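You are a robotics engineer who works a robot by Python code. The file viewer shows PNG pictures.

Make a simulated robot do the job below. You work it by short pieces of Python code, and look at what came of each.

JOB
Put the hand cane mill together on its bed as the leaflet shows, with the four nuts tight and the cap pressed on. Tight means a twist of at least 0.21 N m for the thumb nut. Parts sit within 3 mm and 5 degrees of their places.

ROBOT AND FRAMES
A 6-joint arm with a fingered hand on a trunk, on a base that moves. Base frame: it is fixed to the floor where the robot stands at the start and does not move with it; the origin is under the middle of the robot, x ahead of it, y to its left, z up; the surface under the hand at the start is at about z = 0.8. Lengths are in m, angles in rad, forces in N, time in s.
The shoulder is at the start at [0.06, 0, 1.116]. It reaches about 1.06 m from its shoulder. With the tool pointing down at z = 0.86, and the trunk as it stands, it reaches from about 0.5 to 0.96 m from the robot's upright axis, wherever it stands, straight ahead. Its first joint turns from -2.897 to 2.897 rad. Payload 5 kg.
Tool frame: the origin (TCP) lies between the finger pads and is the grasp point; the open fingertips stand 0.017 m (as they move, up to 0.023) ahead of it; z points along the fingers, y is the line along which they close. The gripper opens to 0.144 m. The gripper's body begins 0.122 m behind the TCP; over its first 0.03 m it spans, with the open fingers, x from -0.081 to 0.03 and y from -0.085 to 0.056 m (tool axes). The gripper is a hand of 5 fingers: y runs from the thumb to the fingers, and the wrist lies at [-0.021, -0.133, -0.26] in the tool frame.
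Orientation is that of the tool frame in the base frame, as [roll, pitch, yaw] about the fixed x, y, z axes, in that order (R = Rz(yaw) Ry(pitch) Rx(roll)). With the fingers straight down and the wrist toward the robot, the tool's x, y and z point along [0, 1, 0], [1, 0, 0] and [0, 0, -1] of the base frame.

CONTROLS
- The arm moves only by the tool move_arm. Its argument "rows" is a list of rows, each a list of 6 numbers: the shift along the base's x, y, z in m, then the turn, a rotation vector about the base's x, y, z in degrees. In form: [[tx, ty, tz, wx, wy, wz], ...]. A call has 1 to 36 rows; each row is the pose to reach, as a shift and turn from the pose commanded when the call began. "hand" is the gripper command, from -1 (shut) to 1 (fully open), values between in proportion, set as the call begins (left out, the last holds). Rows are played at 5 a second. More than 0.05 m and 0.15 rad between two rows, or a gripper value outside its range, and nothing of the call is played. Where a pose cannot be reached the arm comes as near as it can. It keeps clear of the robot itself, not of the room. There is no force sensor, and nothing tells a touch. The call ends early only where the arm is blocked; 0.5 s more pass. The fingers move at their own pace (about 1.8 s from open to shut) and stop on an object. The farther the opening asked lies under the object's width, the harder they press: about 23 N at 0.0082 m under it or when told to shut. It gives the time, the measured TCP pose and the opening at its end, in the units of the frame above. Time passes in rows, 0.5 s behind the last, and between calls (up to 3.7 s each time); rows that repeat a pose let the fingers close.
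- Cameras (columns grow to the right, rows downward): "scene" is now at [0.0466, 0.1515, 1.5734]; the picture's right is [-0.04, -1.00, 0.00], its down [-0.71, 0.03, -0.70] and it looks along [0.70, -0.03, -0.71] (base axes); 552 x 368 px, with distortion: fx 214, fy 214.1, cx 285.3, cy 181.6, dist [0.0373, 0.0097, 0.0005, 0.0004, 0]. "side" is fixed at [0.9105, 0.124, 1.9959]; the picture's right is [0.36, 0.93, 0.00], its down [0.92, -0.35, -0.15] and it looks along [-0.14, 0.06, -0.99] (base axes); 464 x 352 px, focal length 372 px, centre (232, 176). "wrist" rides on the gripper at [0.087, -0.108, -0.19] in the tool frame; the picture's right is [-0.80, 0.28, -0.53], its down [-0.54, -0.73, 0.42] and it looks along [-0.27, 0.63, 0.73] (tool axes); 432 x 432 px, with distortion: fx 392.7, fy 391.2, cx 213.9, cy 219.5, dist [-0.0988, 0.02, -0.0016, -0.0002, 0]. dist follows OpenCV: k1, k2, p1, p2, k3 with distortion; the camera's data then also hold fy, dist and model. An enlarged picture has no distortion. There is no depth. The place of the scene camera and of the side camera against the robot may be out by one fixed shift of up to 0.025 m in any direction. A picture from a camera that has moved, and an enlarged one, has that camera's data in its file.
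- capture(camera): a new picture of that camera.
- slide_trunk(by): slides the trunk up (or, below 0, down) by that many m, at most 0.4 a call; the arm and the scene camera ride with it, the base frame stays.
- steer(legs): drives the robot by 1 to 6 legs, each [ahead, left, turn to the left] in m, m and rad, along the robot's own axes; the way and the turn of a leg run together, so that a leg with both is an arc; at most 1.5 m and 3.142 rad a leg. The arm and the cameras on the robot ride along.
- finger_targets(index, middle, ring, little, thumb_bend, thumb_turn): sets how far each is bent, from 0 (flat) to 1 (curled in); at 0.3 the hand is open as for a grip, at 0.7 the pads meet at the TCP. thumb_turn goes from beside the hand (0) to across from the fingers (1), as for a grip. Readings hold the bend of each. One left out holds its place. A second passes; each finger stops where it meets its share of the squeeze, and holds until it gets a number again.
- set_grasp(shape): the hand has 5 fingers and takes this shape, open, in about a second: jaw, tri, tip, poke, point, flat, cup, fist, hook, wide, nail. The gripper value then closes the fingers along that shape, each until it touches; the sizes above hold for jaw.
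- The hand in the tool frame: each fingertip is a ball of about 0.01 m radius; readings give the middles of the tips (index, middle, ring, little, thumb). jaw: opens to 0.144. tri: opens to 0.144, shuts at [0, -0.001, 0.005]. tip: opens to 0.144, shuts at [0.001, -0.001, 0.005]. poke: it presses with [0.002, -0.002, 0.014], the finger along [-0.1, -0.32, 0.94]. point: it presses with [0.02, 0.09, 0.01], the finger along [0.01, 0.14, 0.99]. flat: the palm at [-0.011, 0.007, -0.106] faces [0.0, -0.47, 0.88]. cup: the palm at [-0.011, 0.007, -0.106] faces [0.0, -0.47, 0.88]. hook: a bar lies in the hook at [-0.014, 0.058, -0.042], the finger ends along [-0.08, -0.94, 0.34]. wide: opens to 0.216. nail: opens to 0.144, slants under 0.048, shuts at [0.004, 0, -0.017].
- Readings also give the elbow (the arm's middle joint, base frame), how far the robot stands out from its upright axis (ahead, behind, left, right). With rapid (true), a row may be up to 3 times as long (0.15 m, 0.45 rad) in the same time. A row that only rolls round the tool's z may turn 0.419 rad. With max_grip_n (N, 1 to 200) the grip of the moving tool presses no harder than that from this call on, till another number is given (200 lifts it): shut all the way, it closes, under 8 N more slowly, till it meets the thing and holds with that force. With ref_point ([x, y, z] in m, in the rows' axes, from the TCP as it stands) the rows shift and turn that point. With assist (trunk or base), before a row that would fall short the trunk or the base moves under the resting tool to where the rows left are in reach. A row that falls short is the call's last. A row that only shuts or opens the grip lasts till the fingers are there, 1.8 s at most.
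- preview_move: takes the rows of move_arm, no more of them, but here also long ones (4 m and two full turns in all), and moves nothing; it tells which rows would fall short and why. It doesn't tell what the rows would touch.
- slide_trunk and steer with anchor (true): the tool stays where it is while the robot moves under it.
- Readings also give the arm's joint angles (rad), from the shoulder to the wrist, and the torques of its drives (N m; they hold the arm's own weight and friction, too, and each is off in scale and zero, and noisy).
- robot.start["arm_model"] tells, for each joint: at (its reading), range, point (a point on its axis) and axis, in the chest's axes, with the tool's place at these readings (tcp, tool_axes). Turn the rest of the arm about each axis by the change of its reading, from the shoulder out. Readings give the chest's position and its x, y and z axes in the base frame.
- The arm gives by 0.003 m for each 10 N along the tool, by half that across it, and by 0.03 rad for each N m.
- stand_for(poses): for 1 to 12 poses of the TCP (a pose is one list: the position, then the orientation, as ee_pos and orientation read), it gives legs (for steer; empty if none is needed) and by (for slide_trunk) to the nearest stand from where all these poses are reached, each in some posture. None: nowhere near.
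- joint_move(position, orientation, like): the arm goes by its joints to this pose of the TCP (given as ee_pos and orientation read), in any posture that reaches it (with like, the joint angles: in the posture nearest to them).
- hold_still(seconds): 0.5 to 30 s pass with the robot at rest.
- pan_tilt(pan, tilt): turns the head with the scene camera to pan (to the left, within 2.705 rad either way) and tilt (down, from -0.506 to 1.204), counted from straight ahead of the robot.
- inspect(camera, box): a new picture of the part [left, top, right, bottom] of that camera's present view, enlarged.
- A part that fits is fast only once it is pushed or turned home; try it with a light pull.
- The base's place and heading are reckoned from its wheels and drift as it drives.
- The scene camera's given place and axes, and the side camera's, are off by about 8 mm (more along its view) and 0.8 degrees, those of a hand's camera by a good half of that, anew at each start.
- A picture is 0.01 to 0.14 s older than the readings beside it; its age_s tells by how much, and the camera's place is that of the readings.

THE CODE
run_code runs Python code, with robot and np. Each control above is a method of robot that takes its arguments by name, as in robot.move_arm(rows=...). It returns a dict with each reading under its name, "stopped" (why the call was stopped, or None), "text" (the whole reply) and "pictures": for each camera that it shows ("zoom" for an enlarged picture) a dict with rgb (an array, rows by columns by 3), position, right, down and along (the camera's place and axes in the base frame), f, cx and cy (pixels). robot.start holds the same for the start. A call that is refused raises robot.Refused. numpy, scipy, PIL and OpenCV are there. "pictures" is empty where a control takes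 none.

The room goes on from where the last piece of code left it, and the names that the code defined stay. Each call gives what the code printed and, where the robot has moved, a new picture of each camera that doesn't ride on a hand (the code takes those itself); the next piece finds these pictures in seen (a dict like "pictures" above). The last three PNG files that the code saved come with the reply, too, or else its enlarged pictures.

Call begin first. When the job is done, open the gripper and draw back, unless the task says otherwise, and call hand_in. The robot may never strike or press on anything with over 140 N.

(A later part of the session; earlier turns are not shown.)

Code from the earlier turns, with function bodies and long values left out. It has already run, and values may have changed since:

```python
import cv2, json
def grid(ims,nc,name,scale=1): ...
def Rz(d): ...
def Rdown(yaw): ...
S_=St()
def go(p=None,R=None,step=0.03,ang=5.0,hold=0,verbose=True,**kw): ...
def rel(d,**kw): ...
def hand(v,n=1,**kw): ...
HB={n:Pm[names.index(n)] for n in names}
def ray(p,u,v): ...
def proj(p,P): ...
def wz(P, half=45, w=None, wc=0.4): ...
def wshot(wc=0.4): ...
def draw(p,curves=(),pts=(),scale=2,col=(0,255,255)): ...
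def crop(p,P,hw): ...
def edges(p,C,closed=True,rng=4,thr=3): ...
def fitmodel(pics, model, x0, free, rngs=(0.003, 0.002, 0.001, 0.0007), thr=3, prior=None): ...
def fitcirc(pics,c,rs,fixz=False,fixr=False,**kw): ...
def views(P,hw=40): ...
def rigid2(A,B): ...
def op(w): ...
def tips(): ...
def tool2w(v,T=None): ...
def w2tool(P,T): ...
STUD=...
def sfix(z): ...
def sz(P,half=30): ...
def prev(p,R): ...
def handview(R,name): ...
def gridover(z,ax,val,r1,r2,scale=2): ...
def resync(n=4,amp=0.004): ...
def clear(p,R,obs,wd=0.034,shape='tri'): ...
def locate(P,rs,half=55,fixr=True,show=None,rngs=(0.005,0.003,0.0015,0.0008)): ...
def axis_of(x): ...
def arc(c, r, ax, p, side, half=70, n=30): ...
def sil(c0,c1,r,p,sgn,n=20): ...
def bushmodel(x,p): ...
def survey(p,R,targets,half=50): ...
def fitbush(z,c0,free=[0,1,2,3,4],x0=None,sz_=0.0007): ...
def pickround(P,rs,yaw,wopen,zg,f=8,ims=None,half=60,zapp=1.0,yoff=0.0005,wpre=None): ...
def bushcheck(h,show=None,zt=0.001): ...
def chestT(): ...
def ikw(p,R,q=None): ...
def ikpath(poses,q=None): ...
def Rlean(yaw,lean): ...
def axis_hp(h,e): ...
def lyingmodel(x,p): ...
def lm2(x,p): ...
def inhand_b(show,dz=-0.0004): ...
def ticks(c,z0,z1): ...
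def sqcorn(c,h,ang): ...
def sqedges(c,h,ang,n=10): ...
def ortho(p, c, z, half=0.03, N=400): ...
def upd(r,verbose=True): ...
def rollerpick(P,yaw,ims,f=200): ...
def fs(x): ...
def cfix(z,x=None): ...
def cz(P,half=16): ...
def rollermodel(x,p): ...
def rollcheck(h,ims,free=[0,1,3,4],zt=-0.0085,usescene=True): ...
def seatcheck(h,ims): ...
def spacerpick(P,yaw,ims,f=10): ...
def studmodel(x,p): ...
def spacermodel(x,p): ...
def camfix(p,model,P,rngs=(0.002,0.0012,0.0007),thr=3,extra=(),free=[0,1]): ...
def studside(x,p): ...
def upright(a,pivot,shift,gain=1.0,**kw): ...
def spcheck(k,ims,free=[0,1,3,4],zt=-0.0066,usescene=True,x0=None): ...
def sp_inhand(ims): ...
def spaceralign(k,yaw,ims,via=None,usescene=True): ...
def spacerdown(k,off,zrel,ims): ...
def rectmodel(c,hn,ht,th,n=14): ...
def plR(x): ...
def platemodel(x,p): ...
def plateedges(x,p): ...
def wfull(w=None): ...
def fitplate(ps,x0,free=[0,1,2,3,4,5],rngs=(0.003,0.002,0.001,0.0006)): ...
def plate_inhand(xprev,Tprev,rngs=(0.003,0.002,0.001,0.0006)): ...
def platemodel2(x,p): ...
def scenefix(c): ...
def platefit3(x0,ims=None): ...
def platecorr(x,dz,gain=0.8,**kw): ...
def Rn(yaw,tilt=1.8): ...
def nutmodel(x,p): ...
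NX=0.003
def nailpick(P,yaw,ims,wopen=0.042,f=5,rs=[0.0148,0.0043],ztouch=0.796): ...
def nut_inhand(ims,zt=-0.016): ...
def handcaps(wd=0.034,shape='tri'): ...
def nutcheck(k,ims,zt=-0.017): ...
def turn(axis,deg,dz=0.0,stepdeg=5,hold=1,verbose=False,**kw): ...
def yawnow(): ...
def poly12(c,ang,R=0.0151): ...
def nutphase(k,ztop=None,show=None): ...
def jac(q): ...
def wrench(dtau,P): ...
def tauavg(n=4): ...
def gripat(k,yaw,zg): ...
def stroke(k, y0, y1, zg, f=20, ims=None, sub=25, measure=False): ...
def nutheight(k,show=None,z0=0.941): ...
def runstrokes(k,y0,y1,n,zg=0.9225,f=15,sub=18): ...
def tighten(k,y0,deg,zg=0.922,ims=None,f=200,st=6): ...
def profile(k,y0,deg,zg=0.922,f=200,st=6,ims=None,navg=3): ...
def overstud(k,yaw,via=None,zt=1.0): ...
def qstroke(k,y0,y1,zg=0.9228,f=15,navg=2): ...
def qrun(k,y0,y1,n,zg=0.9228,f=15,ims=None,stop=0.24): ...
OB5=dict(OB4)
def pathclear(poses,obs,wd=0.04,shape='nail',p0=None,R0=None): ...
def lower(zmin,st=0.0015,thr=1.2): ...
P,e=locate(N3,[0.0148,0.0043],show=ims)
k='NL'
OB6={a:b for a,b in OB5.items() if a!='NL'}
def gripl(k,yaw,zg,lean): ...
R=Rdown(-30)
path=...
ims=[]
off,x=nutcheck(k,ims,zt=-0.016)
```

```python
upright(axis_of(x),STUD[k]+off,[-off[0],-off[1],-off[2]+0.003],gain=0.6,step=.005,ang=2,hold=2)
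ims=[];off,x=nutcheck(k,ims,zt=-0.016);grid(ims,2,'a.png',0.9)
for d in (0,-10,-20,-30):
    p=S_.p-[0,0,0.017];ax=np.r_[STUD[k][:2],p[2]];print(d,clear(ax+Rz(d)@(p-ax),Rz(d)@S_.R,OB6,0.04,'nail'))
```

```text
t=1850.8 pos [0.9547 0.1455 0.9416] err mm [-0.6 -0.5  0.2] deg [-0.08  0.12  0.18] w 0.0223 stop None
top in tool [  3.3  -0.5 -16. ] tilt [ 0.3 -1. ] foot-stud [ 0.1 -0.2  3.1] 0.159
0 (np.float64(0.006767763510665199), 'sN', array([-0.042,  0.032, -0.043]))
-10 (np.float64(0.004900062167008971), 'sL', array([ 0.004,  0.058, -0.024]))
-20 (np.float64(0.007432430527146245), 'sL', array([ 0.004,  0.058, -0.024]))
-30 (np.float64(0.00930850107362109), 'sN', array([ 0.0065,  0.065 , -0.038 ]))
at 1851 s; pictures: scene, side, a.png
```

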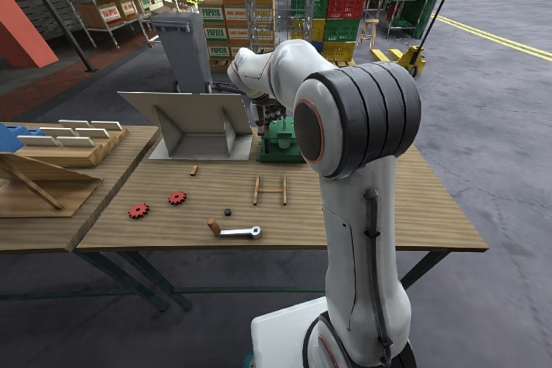

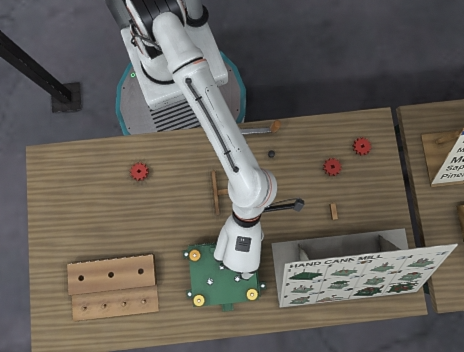

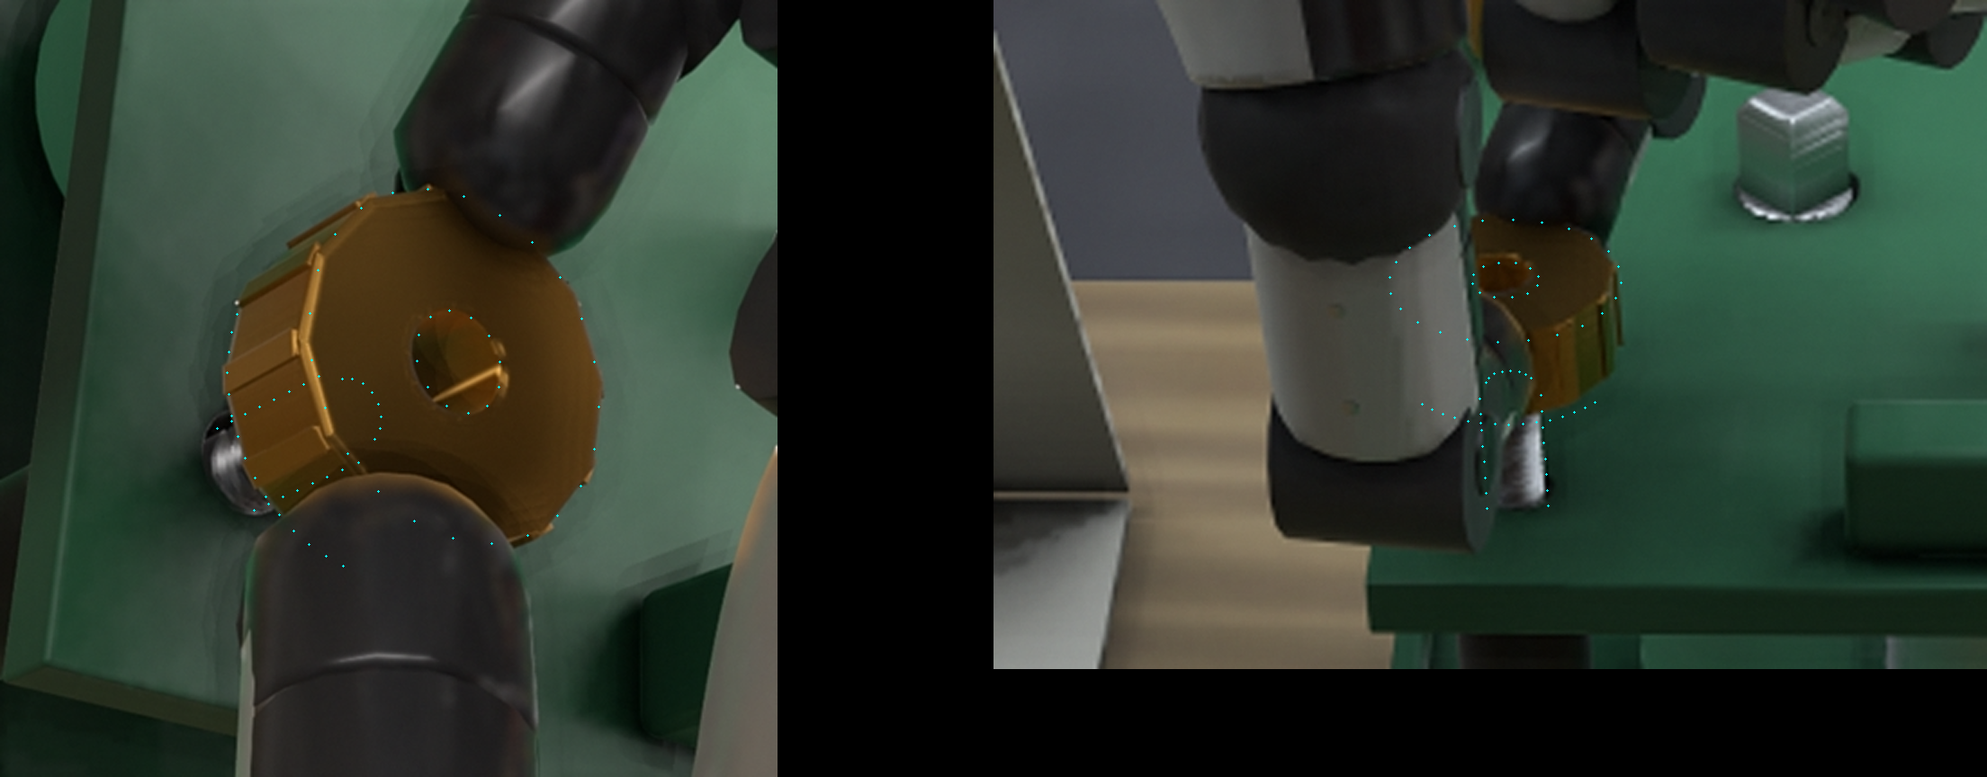

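```python
lower(0.922)
ims=[];off,x=nutcheck(k,ims,zt=-0.016);ims=ims[:1]
assert off[2]<-0.010
rel([0,0,0.0005],verbose=False)
turn(STUD[k],-27,dz=-0.0002,stepdeg=3)
ims.append(wshot())
hand(op(0.039),n=2,verbose=False)
ims.append(wz(STUD[k]-[0,0,0.006],42));print(nutheight(k));grid([ims[0][::2,::2]]+ims[1:],3,'a.png',1.3)
```

```text
[(0.9399, 0.9403, 0.2, -0.4), (0.9384, 0.9396, -0.3, 0.4), (0.9369, 0.937, -0.2, 0.0), (0.9354, 0.9363, 0.4, 0.2), (0.9339, 0.9348, 0.1, 0.5), (0.9324, 0.9342, 0.0, 0.2), (0.9309, 0.9324, -0.1, 0.2), (0.9294, 0.93, -0.2, 0.3), (0.9279, 0.9295, 0.3, -0.0), (0.9264, 0.9269, -0.4, 0.0), (0.9249, 0.9266, 1.8, 0.4), (0.9234, 0.9251, 2.9, 1.9)]
top in tool [  2.8  -0.1 -16. ] tilt [ 5.3 -0.7] foot-stud [ -0.8  -1.1 -13.7] 0.186
-1.05
at 1862 s; pictures: scene, side, a.png
```

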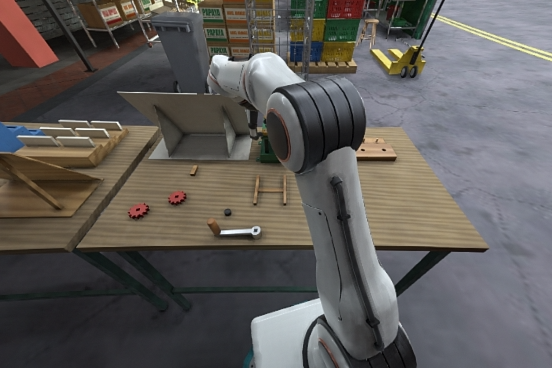

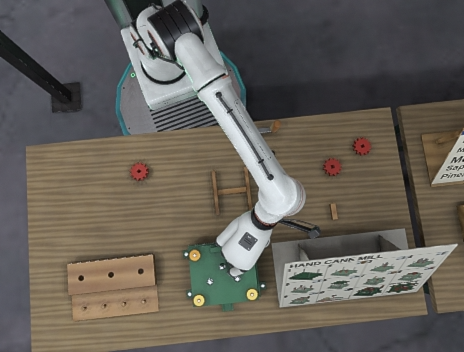

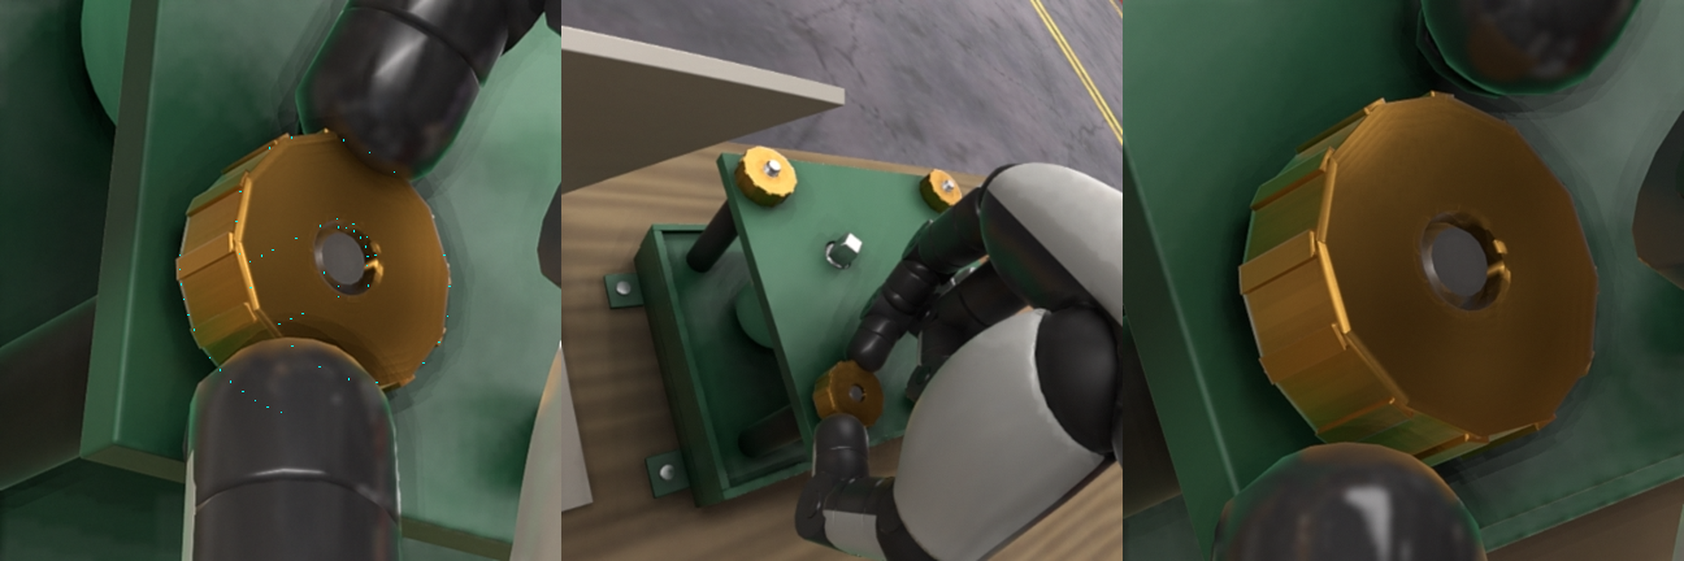

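```python
_gripat0=gripat
LEAN={'NL':-12}
def gripat(k,yaw,zg):
    return gripl(k,yaw,zg,LEAN[k]) if LEAN.get(k) else _gripat0(k,yaw,zg)
rel([0,0,0.008],step=0.004,verbose=False)
path=[gripl(k,-30,0.934,0),gripl(k,-30,0.934,-12),gripl(k,-30,0.925,-12),gripl(k,18,0.925,-12)]
pathclear(path,OB6,0.04);ikpath(path)
for p,R_ in path[:3]: go(p,R_,step=0.005,ang=3,verbose=False)
print(yawnow())
ims=[wshot()];qrun(k,16,-32,3,zg=0.924,ims=ims);grid(ims,2,'a.png',1.5)
```

```text
[0.955 0.147 0.934] clear 8.2 mm sN [-0.042  0.032 -0.043]
[0.954 0.145 0.935] clear 10.2 mm sN [-0.042  0.032 -0.043]
[0.954 0.145 0.926] clear 8.9 mm sL [ 0.004  0.058 -0.024]
[0.958 0.145 0.926] clear 9.2 mm pin [-0.064  0.025 -0.058]
[0.9546 0.1472 0.934 ] q [-0.13  0.34  0.    1.52 -0.78  0.95  0.68] err 0.0000 min|q6| 0.95
[0.9535 0.1452 0.9349] q [-0.2   0.44  0.    1.38 -0.99  1.19  0.6 ] err 0.0000 min|q6| 1.07
[0.9535 0.1452 0.9259] q [-0.2   0.44  0.    1.4  -0.99  1.17  0.62] err 0.0000 min|q6| 1.17
[0.9578 0.1452 0.9259] q [-0.02  0.31  0.    1.58 -0.14  0.66 -0.55] err 0.0000 min|q6| 0.66
-30.000000000000004
NL 0 w 0.0223 F [ 0.   2.7 -0.1] Tz -0.05 h 0.22 err [ 0.2 -0.7  1. ]
NL 1 w 0.0217 F [0.4 2.6 0.6] Tz -0.03 h 0.04 err [ 0.3  0.2 -0.4]
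NL 2 w 0.0225 F [3.1 1.4 0.6] Tz -0.13 h -1.09 err [ 2.2 -1.   0.6]
at 1897 s; pictures: scene, side, a.png
```

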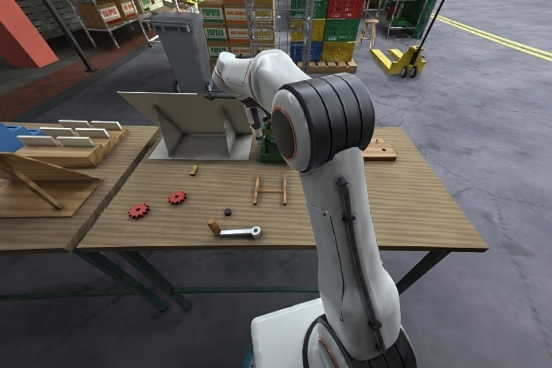

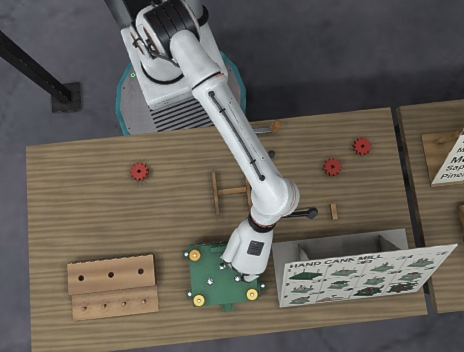

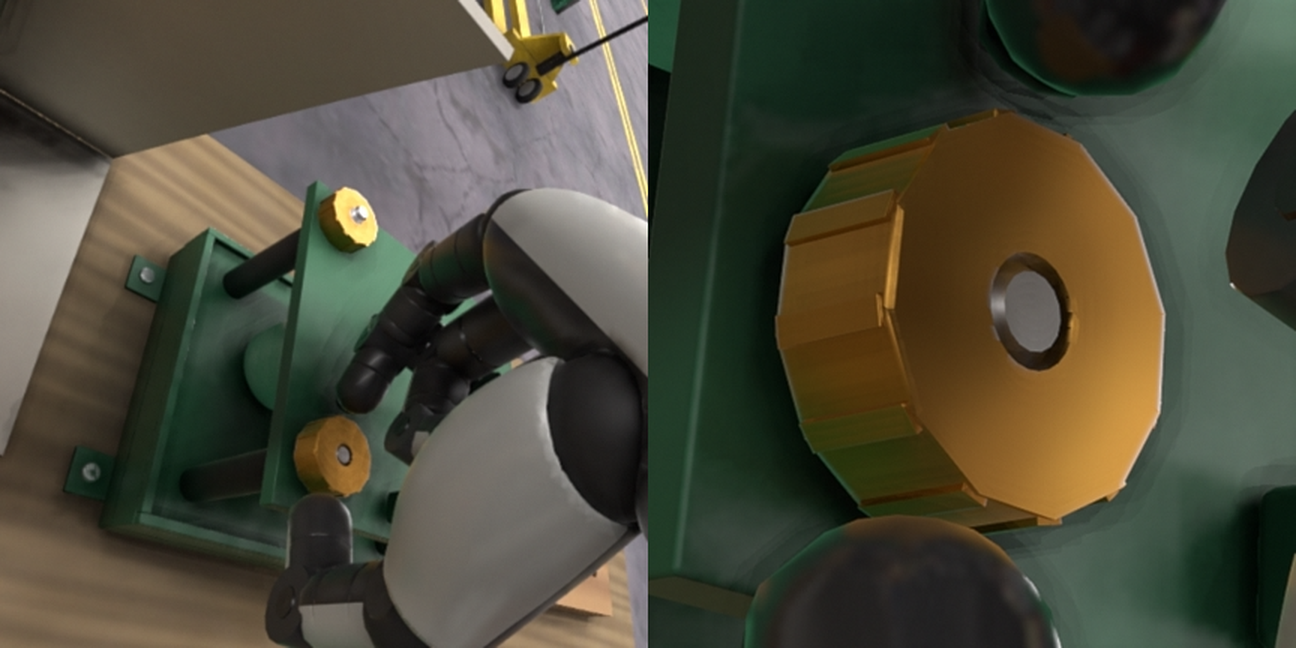

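```python
ims=[];qrun(k,16,-32,14,zg=0.9232,ims=ims);grid(ims,1,'a.png',1.2)
```

```text
NL 0 w 0.0214 F [-0.5  3.   0.8] Tz -0.05 h -0.32 err [-0.9 -0.7  0.5]
NL 1 w 0.0221 F [-0.7  2.4  1.1] Tz -0.04 h -0.64 err [-0.3  0.4  0.2]
NL 2 w 0.021 F [0.8 3.2 0.7] Tz -0.08 h -0.6 err [-0.5 -0.2  0.3]
NL 3 w 0.0204 F [-0.   2.6  0.8] Tz 0.03 h -0.75 err [-0.3  0.5  1.6]
NL 4 w 0.0213 F [ 0.8  2.7 -1.2] Tz -0.08 h -0.89 err [-0.2 -0.5  0.8]
NL 5 w 0.0207 F [-0.   3.1  1.2] Tz -0.07 h -1.07 err [-0.2 -0.6  0.2]
NL 6 w 0.0218 F [0.6 2.6 1.5] Tz -0.05 h -1.22 err [-0.5 -0.8  0.5]
NL 7 w 0.0221 F [-0.2  2.9  0.5] Tz -0.12 h -1.41 err [0.5 0.6 0.5]
NL 8 w 0.0228 F [-1.2  0.7  0.6] Tz 0.08 h -1.57 err [ 0.3 -1.4 -0.5]
NL 9 w 0.0234 F [0.3 3.  0.9] Tz -0.06 h -1.73 err [-0.2 -0.3  0.6]
NL 10 w 0.0215 F [-0.   2.7  1.3] Tz -0.07 h -1.89 err [0.3 0.9 0.8]
NL 11 w 0.0211 F [-0.2  1.6 -0.5] Tz 0.02 h -2.05 err [-1.2 -0.7  0.9]
NL 12 w 0.0215 F [-0.3  2.2  0.8] Tz -0.03 h -2.17 err [-0.2  0.3  1.1]
NL 13 w 0.0213 F [-0.7  3.   0.8] Tz 0.02 h -2.35 err [-1.3 -0.7  0.8]
at 2035 s; pictures: scene, side, a.png
```

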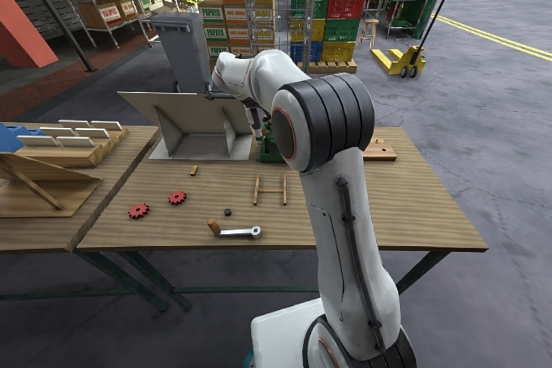

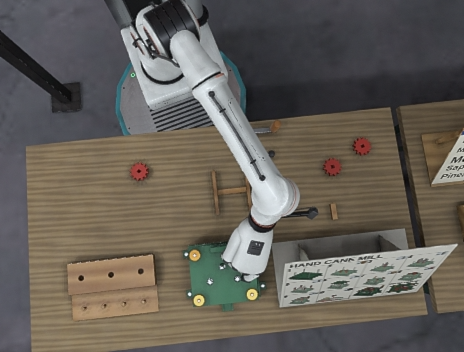

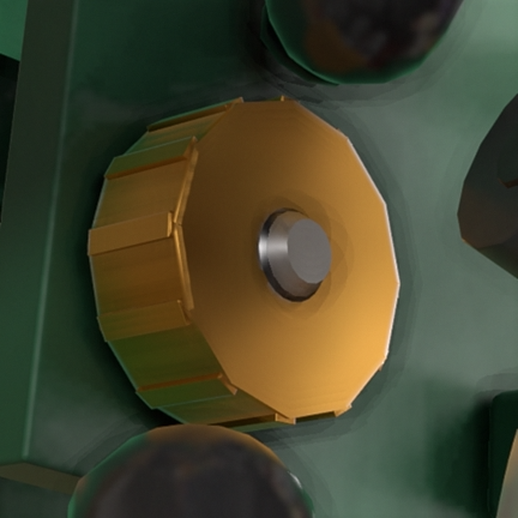

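```python
ims=[];qrun(k,16,-32,17,zg=0.9222,ims=ims,stop=0.2);grid(ims,1,'a.png',1.2)
```

```text
NL 0 w 0.021 F [2.7 2.7 0.3] Tz -0.07 h -2.49 err [-0.5 -0.6  1.2]
NL 1 w 0.0225 F [-0.4  2.3 -0. ] Tz -0.05 h -2.69 err [-1.  -0.2 -0.3]
NL 2 w 0.0213 F [0.3 2.6 1. ] Tz -0.05 h -2.81 err [-1.1 -0.3  0.5]
NL 3 w 0.0233 F [-0.5  1.8 -2.1] Tz -0.07 h -2.99 err [ 0.3 -1.   0.8]
NL 4 w 0.021 F [0.5 3.  0.5] Tz -0.02 h -3.07 err [1.5 0.5 1.1]
NL 5 w 0.0224 F [-0.5  3.   0.7] Tz -0.05 h -3.26 err [-0.1 -0.4  1.4]
NL 6 w 0.0223 F [-0.   2.8  2. ] Tz -0.04 h -3.44 err [-1.8 -0.2  1. ]
NL 7 w 0.0207 F [-1.3  0.8  0.9] Tz 0.01 h -3.58 err [-0.7 -0.5  0.5]
NL 8 w 0.022 F [-0.1  2.5  1.1] Tz -0.04 h -3.75 err [ 0.4 -0.7  1.4]
NL 9 w 0.0204 F [-0.7  2.4  0.1] Tz 0.02 h -3.65 err [-0.6 -0.2  1. ]
NL 10 w 0.0211 F [-1.1  1.8 -0.1] Tz 0.02 h -4.04 err [0.5 0.1 0.7]
NL 11 w 0.0225 F [-0.2  1.4 -1. ] Tz 0.01 h -3.92 err [ 1.1 -0.7 -0.1]
NL 12 w 0.0208 F [0.1 3.  0.2] Tz -0.10 h -4.36 err [-0.6 -0.8  1.7]
NL 13 w 0.023 F [0.2 2.7 0.3] Tz -0.10 h -4.52 err [-1.  -0.2  1.3]
NL 14 w 0.0227 F [-0.7  1.1 -3. ] Tz -0.24 h -4.2 err [-0.8 -0.1 -0.5]
at 2181 s; pictures: scene, side, a.png
```

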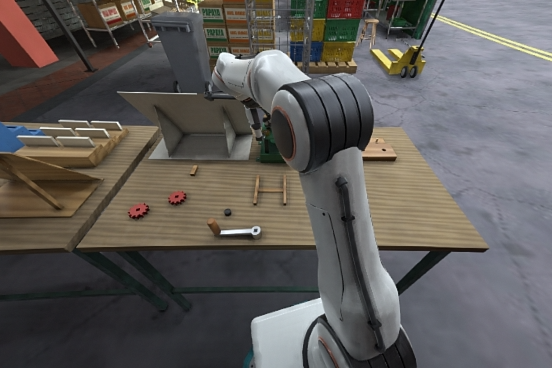

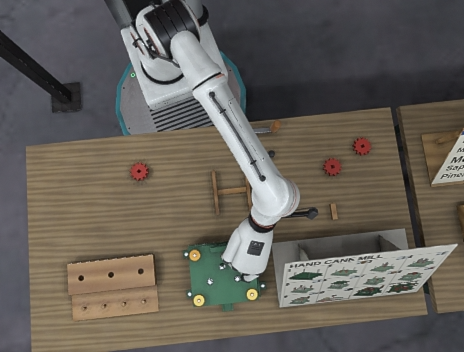

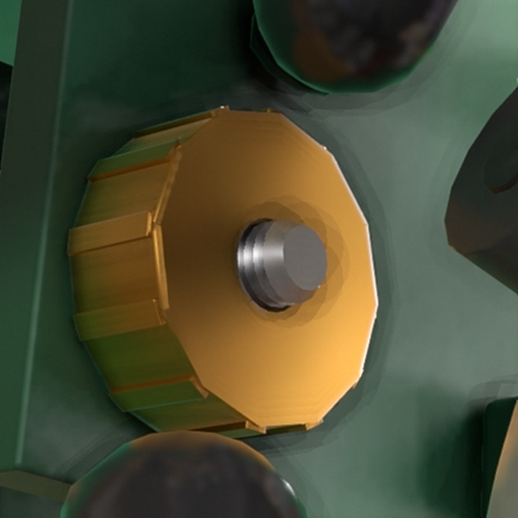

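```python
ims=[];D=profile('NL',12,-42,ims=ims,navg=2);grid(ims,2,'a.png',1.3)
```

```text
NL w 0.0207 tau7 [0.18 0.18 0.23 0.3  0.4  0.39 0.33] twist [-0.21 -0.28 -0.46 -0.46 -0.42 -0.52 -0.4 ] release [-0.12  1.2  -4.13 -0.03  0.01 -0.4 ] 0.30
at 2209 s; pictures: scene, side, a.png
```

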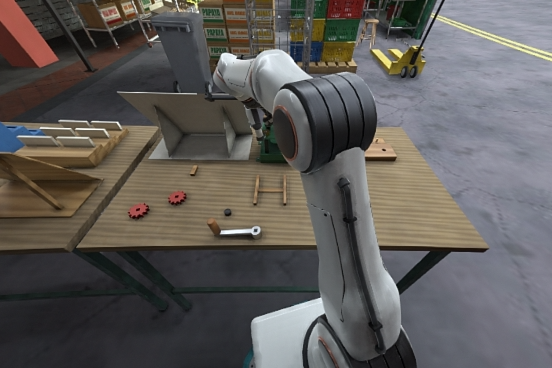

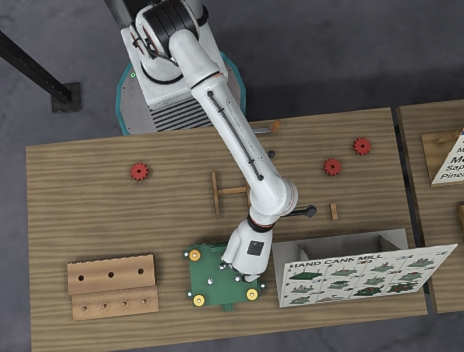

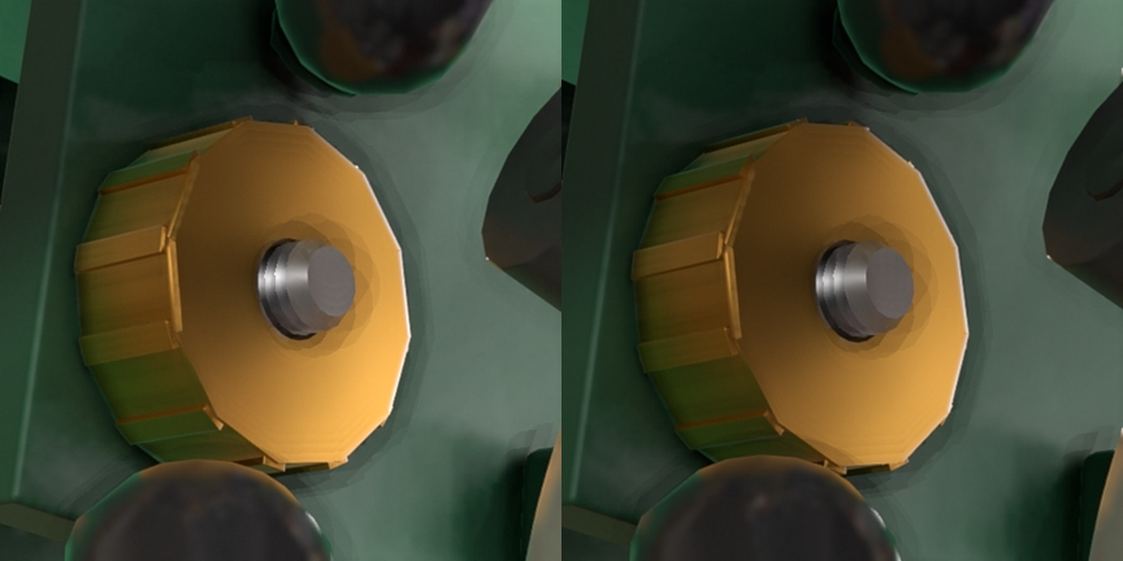

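```python
rel([0,0,0.03],step=0.008,verbose=False);go(np.r_[S_.p[:2],1.0],verbose=False)
go(np.r_[STUD['NL'][:2]+[-0.03,-0.02],1.0],Rdown(-10),verbose=False)
def visit(k,yaw):
    p,R=gripat(k,yaw,0.925)
    path=[(np.r_[p[:2],1.0],R),(np.r_[p[:2],0.95],R),(p,R)];pathclear(path,{a:b for a,b in OB6.items() if a!=k})
    go(*path[0],verbose=False);go(*path[1],step=0.015,verbose=False);go(*path[2],step=0.008,hold=1)
OB6['NL']=(STUD['NL'][0],STUD['NL'][1],0.9423,0.0155)
visit('NR',-3)
ims=[];D=profile('NR',-6,-24,ims=ims,navg=2);grid(ims,2,'a.png',1.3)
```

```text
[0.919 0.008 1.   ] clear 25.1 mm pin [ 0.003  0.038 -0.018]
[0.919 0.008 0.95 ] clear 24.1 mm sR [ 0.004  0.058 -0.024]
[0.919 0.008 0.925] clear 7.9 mm sR [ 0.005  0.06  -0.028]
t=2216.4 pos [0.9192 0.0062 0.9254] err mm [ 0.2 -1.5  0.4] deg [0.07 0.26 0.15] w 0.0404 stop None
NR w 0.0246 tau7 [0.1  0.24 0.29 0.3 ] twist [ 0.01 -0.14 -0.21 -0.26] release [ 1.18  1.63 -0.36  0.01  0.02 -0.29] 0.31
at 2236 s; pictures: scene, side, a.png
```

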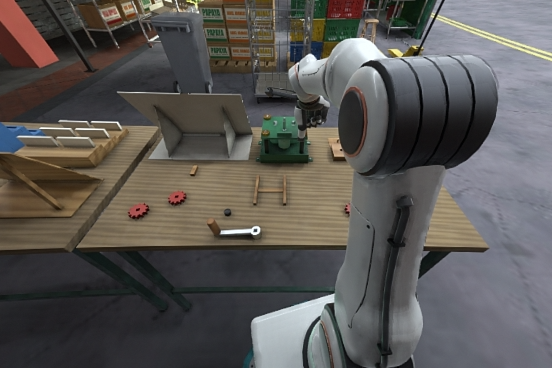

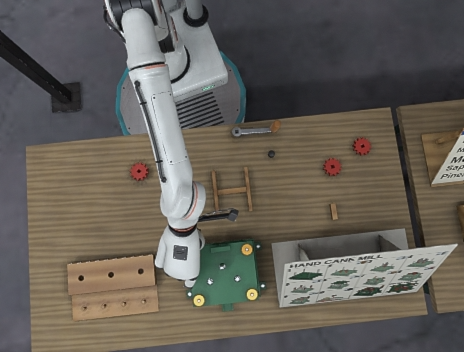

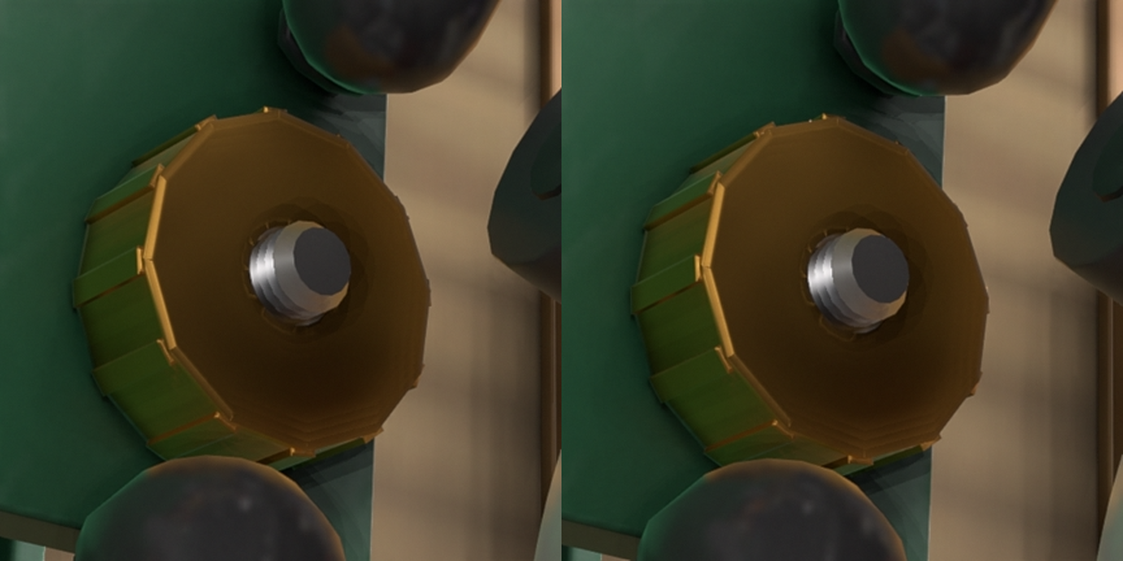

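```python
ims=[]
def leave():
    rel([0,0,0.03],step=0.008,verbose=False);go(np.r_[S_.p[:2],1.0],verbose=False)
leave();visit('FR',13);D=profile('FR',10,-24,ims=ims,navg=2)
leave();visit('FL',-17);D=profile('FL',-20,-24,ims=ims,navg=2)
leave();visit('NL',3);D=profile('NL',0,-24,ims=ims,navg=2)
grid([ims[i] for i in (0,2,4,1,3,5)],3,'a.png',1.2)
```

```text
[ 1.036 -0.023  1.   ] clear 62.7 mm NR [ 0.003 -0.031 -0.017]
[ 1.036 -0.023  0.95 ] clear 38.1 mm sR [ 0.003 -0.031 -0.017]
[ 1.036 -0.023  0.925] clear 32.0 mm sR [ 0.003 -0.031 -0.017]
t=2243.1 pos [ 1.0353 -0.0236  0.9255] err mm [-0.8 -0.5  0.5] deg [ 0.03  0.39 -0.15] w 0.0394 stop None
WARN off [ 0.4 -4.7  0.8] [ 0.2 -0.   0.5] [0.225, 0.595, 0.0, 1.176, -0.229, 0.841, -0.201]
FR w 0.0208 tau7 [0.07 0.16 0.42 0.55] twist [-0.24 -0.42 -0.24 -0.24] release [ 4.    7.06 -1.44  0.    0.02 -0.25] 0.53
[1.072 0.116 1.   ] clear 34.9 mm pin [ 0.003 -0.062 -0.027]
[1.072 0.116 0.95 ] clear 26.5 mm sL [ 0.003 -0.034 -0.018]
[1.072 0.116 0.925] clear 16.2 mm sL [ 0.003 -0.042 -0.02 ]
t=2269.0 pos [1.072  0.1146 0.9244] err mm [ 0.4 -1.4 -0.6] deg [0.2  0.45 0.22] w 0.0399 stop None
FL w 0.0222 tau7 [0.05 0.24 0.23 0.38] twist [-0.09 -0.06 -0.21 -0.34] release [ 2.46  2.75 -1.48  0.01  0.03 -0.27] 0.33
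[0.956 0.145 1.   ] clear 29.0 mm lf0 [ 0.012  0.057 -0.083]
[0.956 0.145 0.95 ] clear 21.5 mm leaf0 [ 0.015  0.044 -0.111]
[0.956 0.145 0.926] clear 14.1 mm pin [-0.063  0.022 -0.058]
t=2294.2 pos [0.9559 0.1452 0.9258] err mm [-0.6  0.4 -0.1] deg [-0.09  0.08 -0.26] w 0.0405 stop None
NL w 0.0206 tau7 [0.02 0.16 0.34 0.56] twist [-0.11 -0.31 -0.42 -0.56] release [ 0.72  3.73 -1.07  0.    0.04 -0.55] 0.54
at 2313 s; pictures: scene, side, a.png
```

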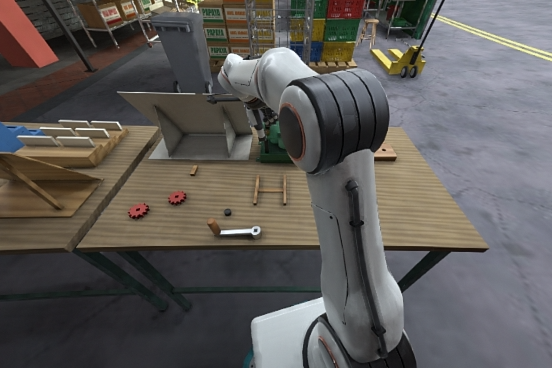

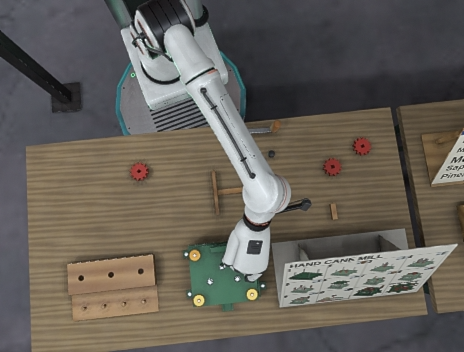

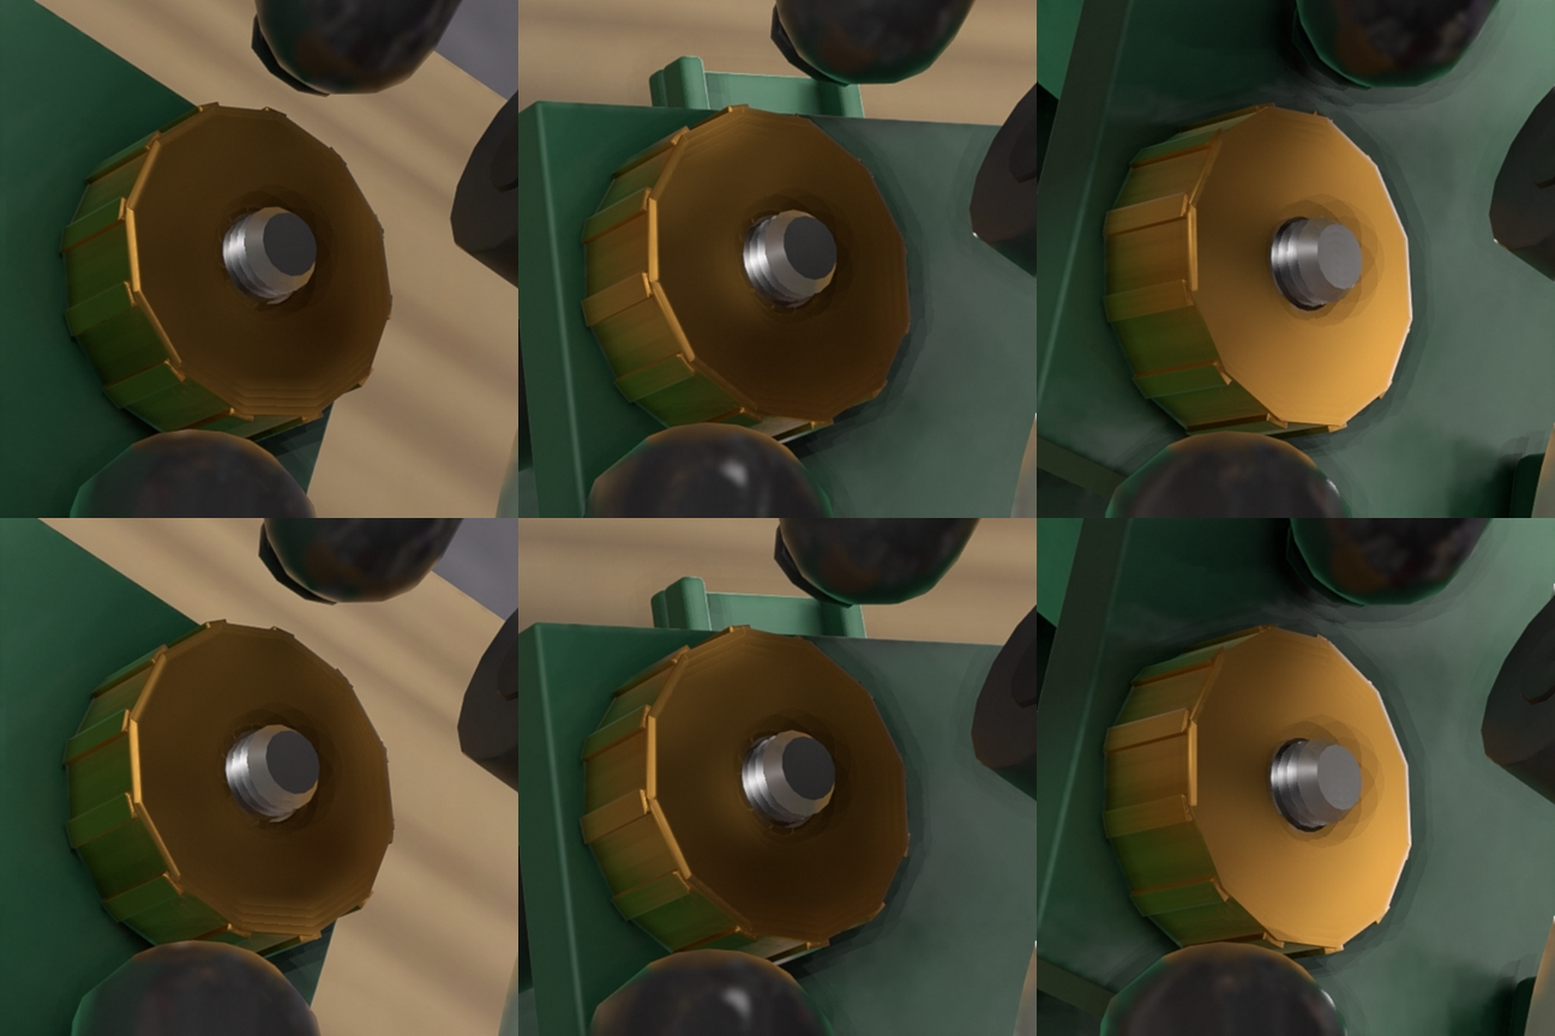

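```python
leave();LEAN={}
go([0.82,0.16,1.02],Rdown(0),verbose=False)
r=robot.set_grasp(shape='tri');upd(r)
for w in (0.08,0.07,0.062,0.056,0.05):
    hand(op(w),n=2,verbose=False);print(w,S_.r['width'],S_.r['fingertips'])
hand(op(0.08),n=1,verbose=False)
G2=np.array([0.8232,0.5015,0.812]);G3=np.array([0.7947,0.617,0.812])
go([0.80,0.42,0.98],Rdown(25),verbose=False);go(np.r_[G2[:2],0.90],hold=1)
w=wshot();z=wz(G2,75,w);grid([w,z,sz(G2,14)],3,'a.png',1.4)
```

```text
t=2317.3 pos [0.821  0.1608 1.0212] err mm [1.  0.8 1.2] deg [ 0.11  0.09 -0.16] w 0.1323 stop None
0.08 0.0791 [[0.0118, 0.0499, 0.0058], [-0.012, 0.0509, 0.0065], [-0.0346, -0.0093, -0.0796], [-0.0523, -0.0128, -0.088], [0.0, -0.0518, 0.0042]]
0.07 0.0692 [[0.012, 0.0456, 0.0061], [-0.0121, 0.045, 0.005], [-0.0346, -0.0093, -0.0796], [-0.0523, -0.0128, -0.088], [0.0006, -0.0463, 0.0042]]
0.062 0.0621 [[0.0123, 0.0412, 0.0061], [-0.0121, 0.0421, 0.0062], [-0.0356, -0.0094, -0.0792], [-0.0523, -0.0128, -0.088], [0.0, -0.0417, 0.0044]]
0.056 0.0546 [[0.0121, 0.0377, 0.0054], [-0.0124, 0.038, 0.0054], [-0.0355, -0.0096, -0.0788], [-0.0511, -0.0114, -0.088], [0.0004, -0.0396, 0.0041]]
0.05 0.0521 [[0.0125, 0.0354, 0.0063], [-0.0122, 0.0357, 0.0067], [-0.0355, -0.0096, -0.0788], [-0.0522, -0.0118, -0.0878], [-0.0002, -0.036, 0.0049]]
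t=2328.9 pos [0.8235 0.5003 0.9001] err mm [ 0.3 -1.2  0.1] deg [-0.19  0.27 -0.06] w 0.0779 stop None
at 2329 s; pictures: scene, side, a.png
```

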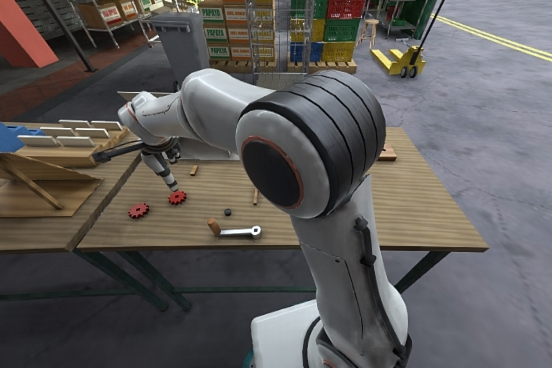

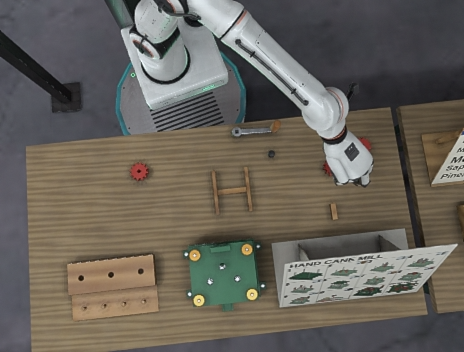

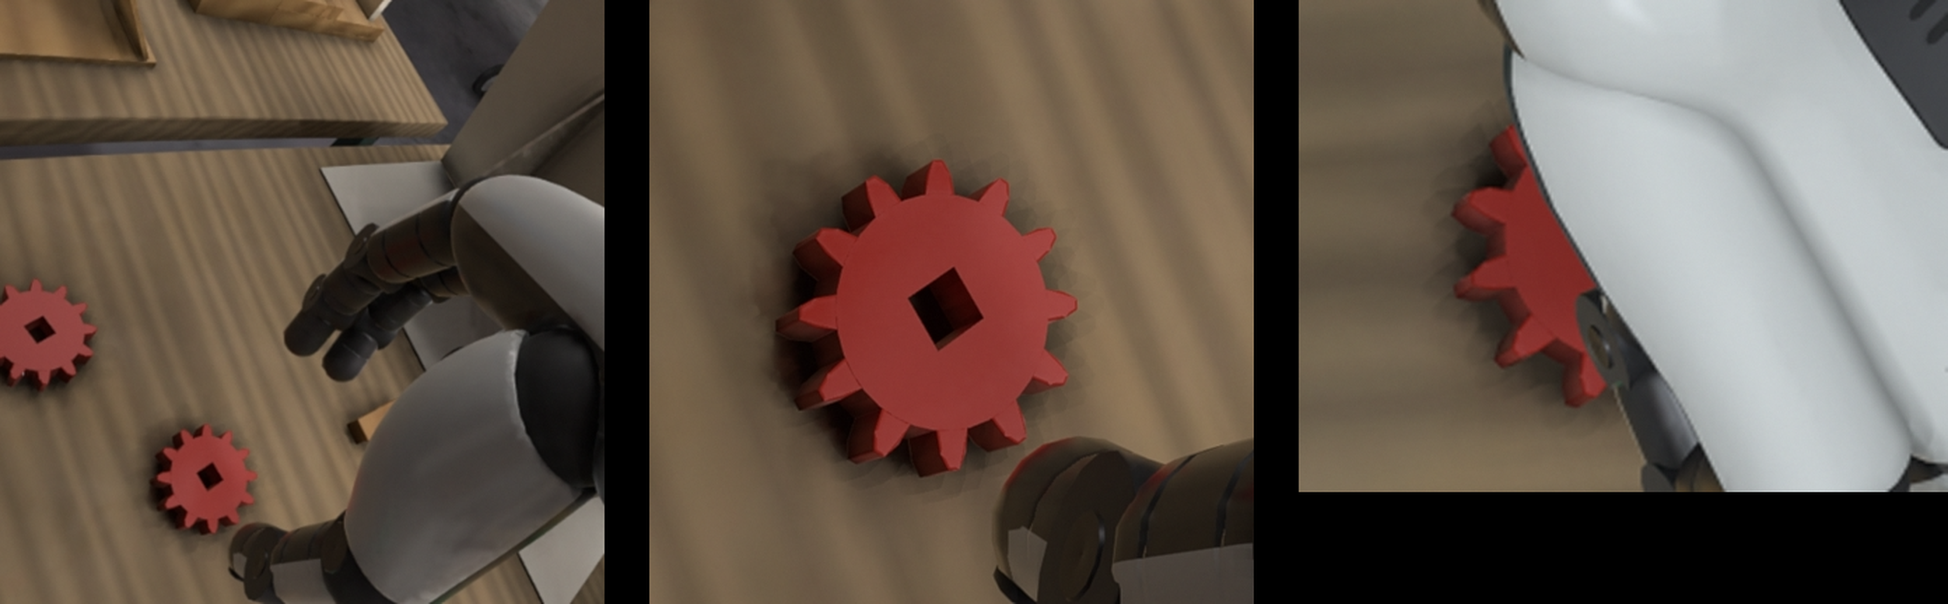

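```python
z1=z
go(np.r_[G2[:2]+[0.03,-0.03],0.88],Rdown(-5),hold=1);z2=wz(G2,85)
o=[ortho(q,G2,0.8115,0.04,800) for q in (z1,z2)]
for im in o:
    for i in range(0,801,100): cv2.line(im,(i,0),(i,12),(0,255,255),1);cv2.line(im,(0,i),(12,i),(0,255,255),1)
grid(o,2,'a.png',1.2);grid([z2],1,'b.png',2)
```

```text
t=2330.6 pos [0.8557 0.4718 0.8808] err mm [2.5 0.3 0.8] deg [0.02 0.21 0.31] w 0.0779 stop None
at 2331 s; pictures: scene, side, a.png, b.png
```

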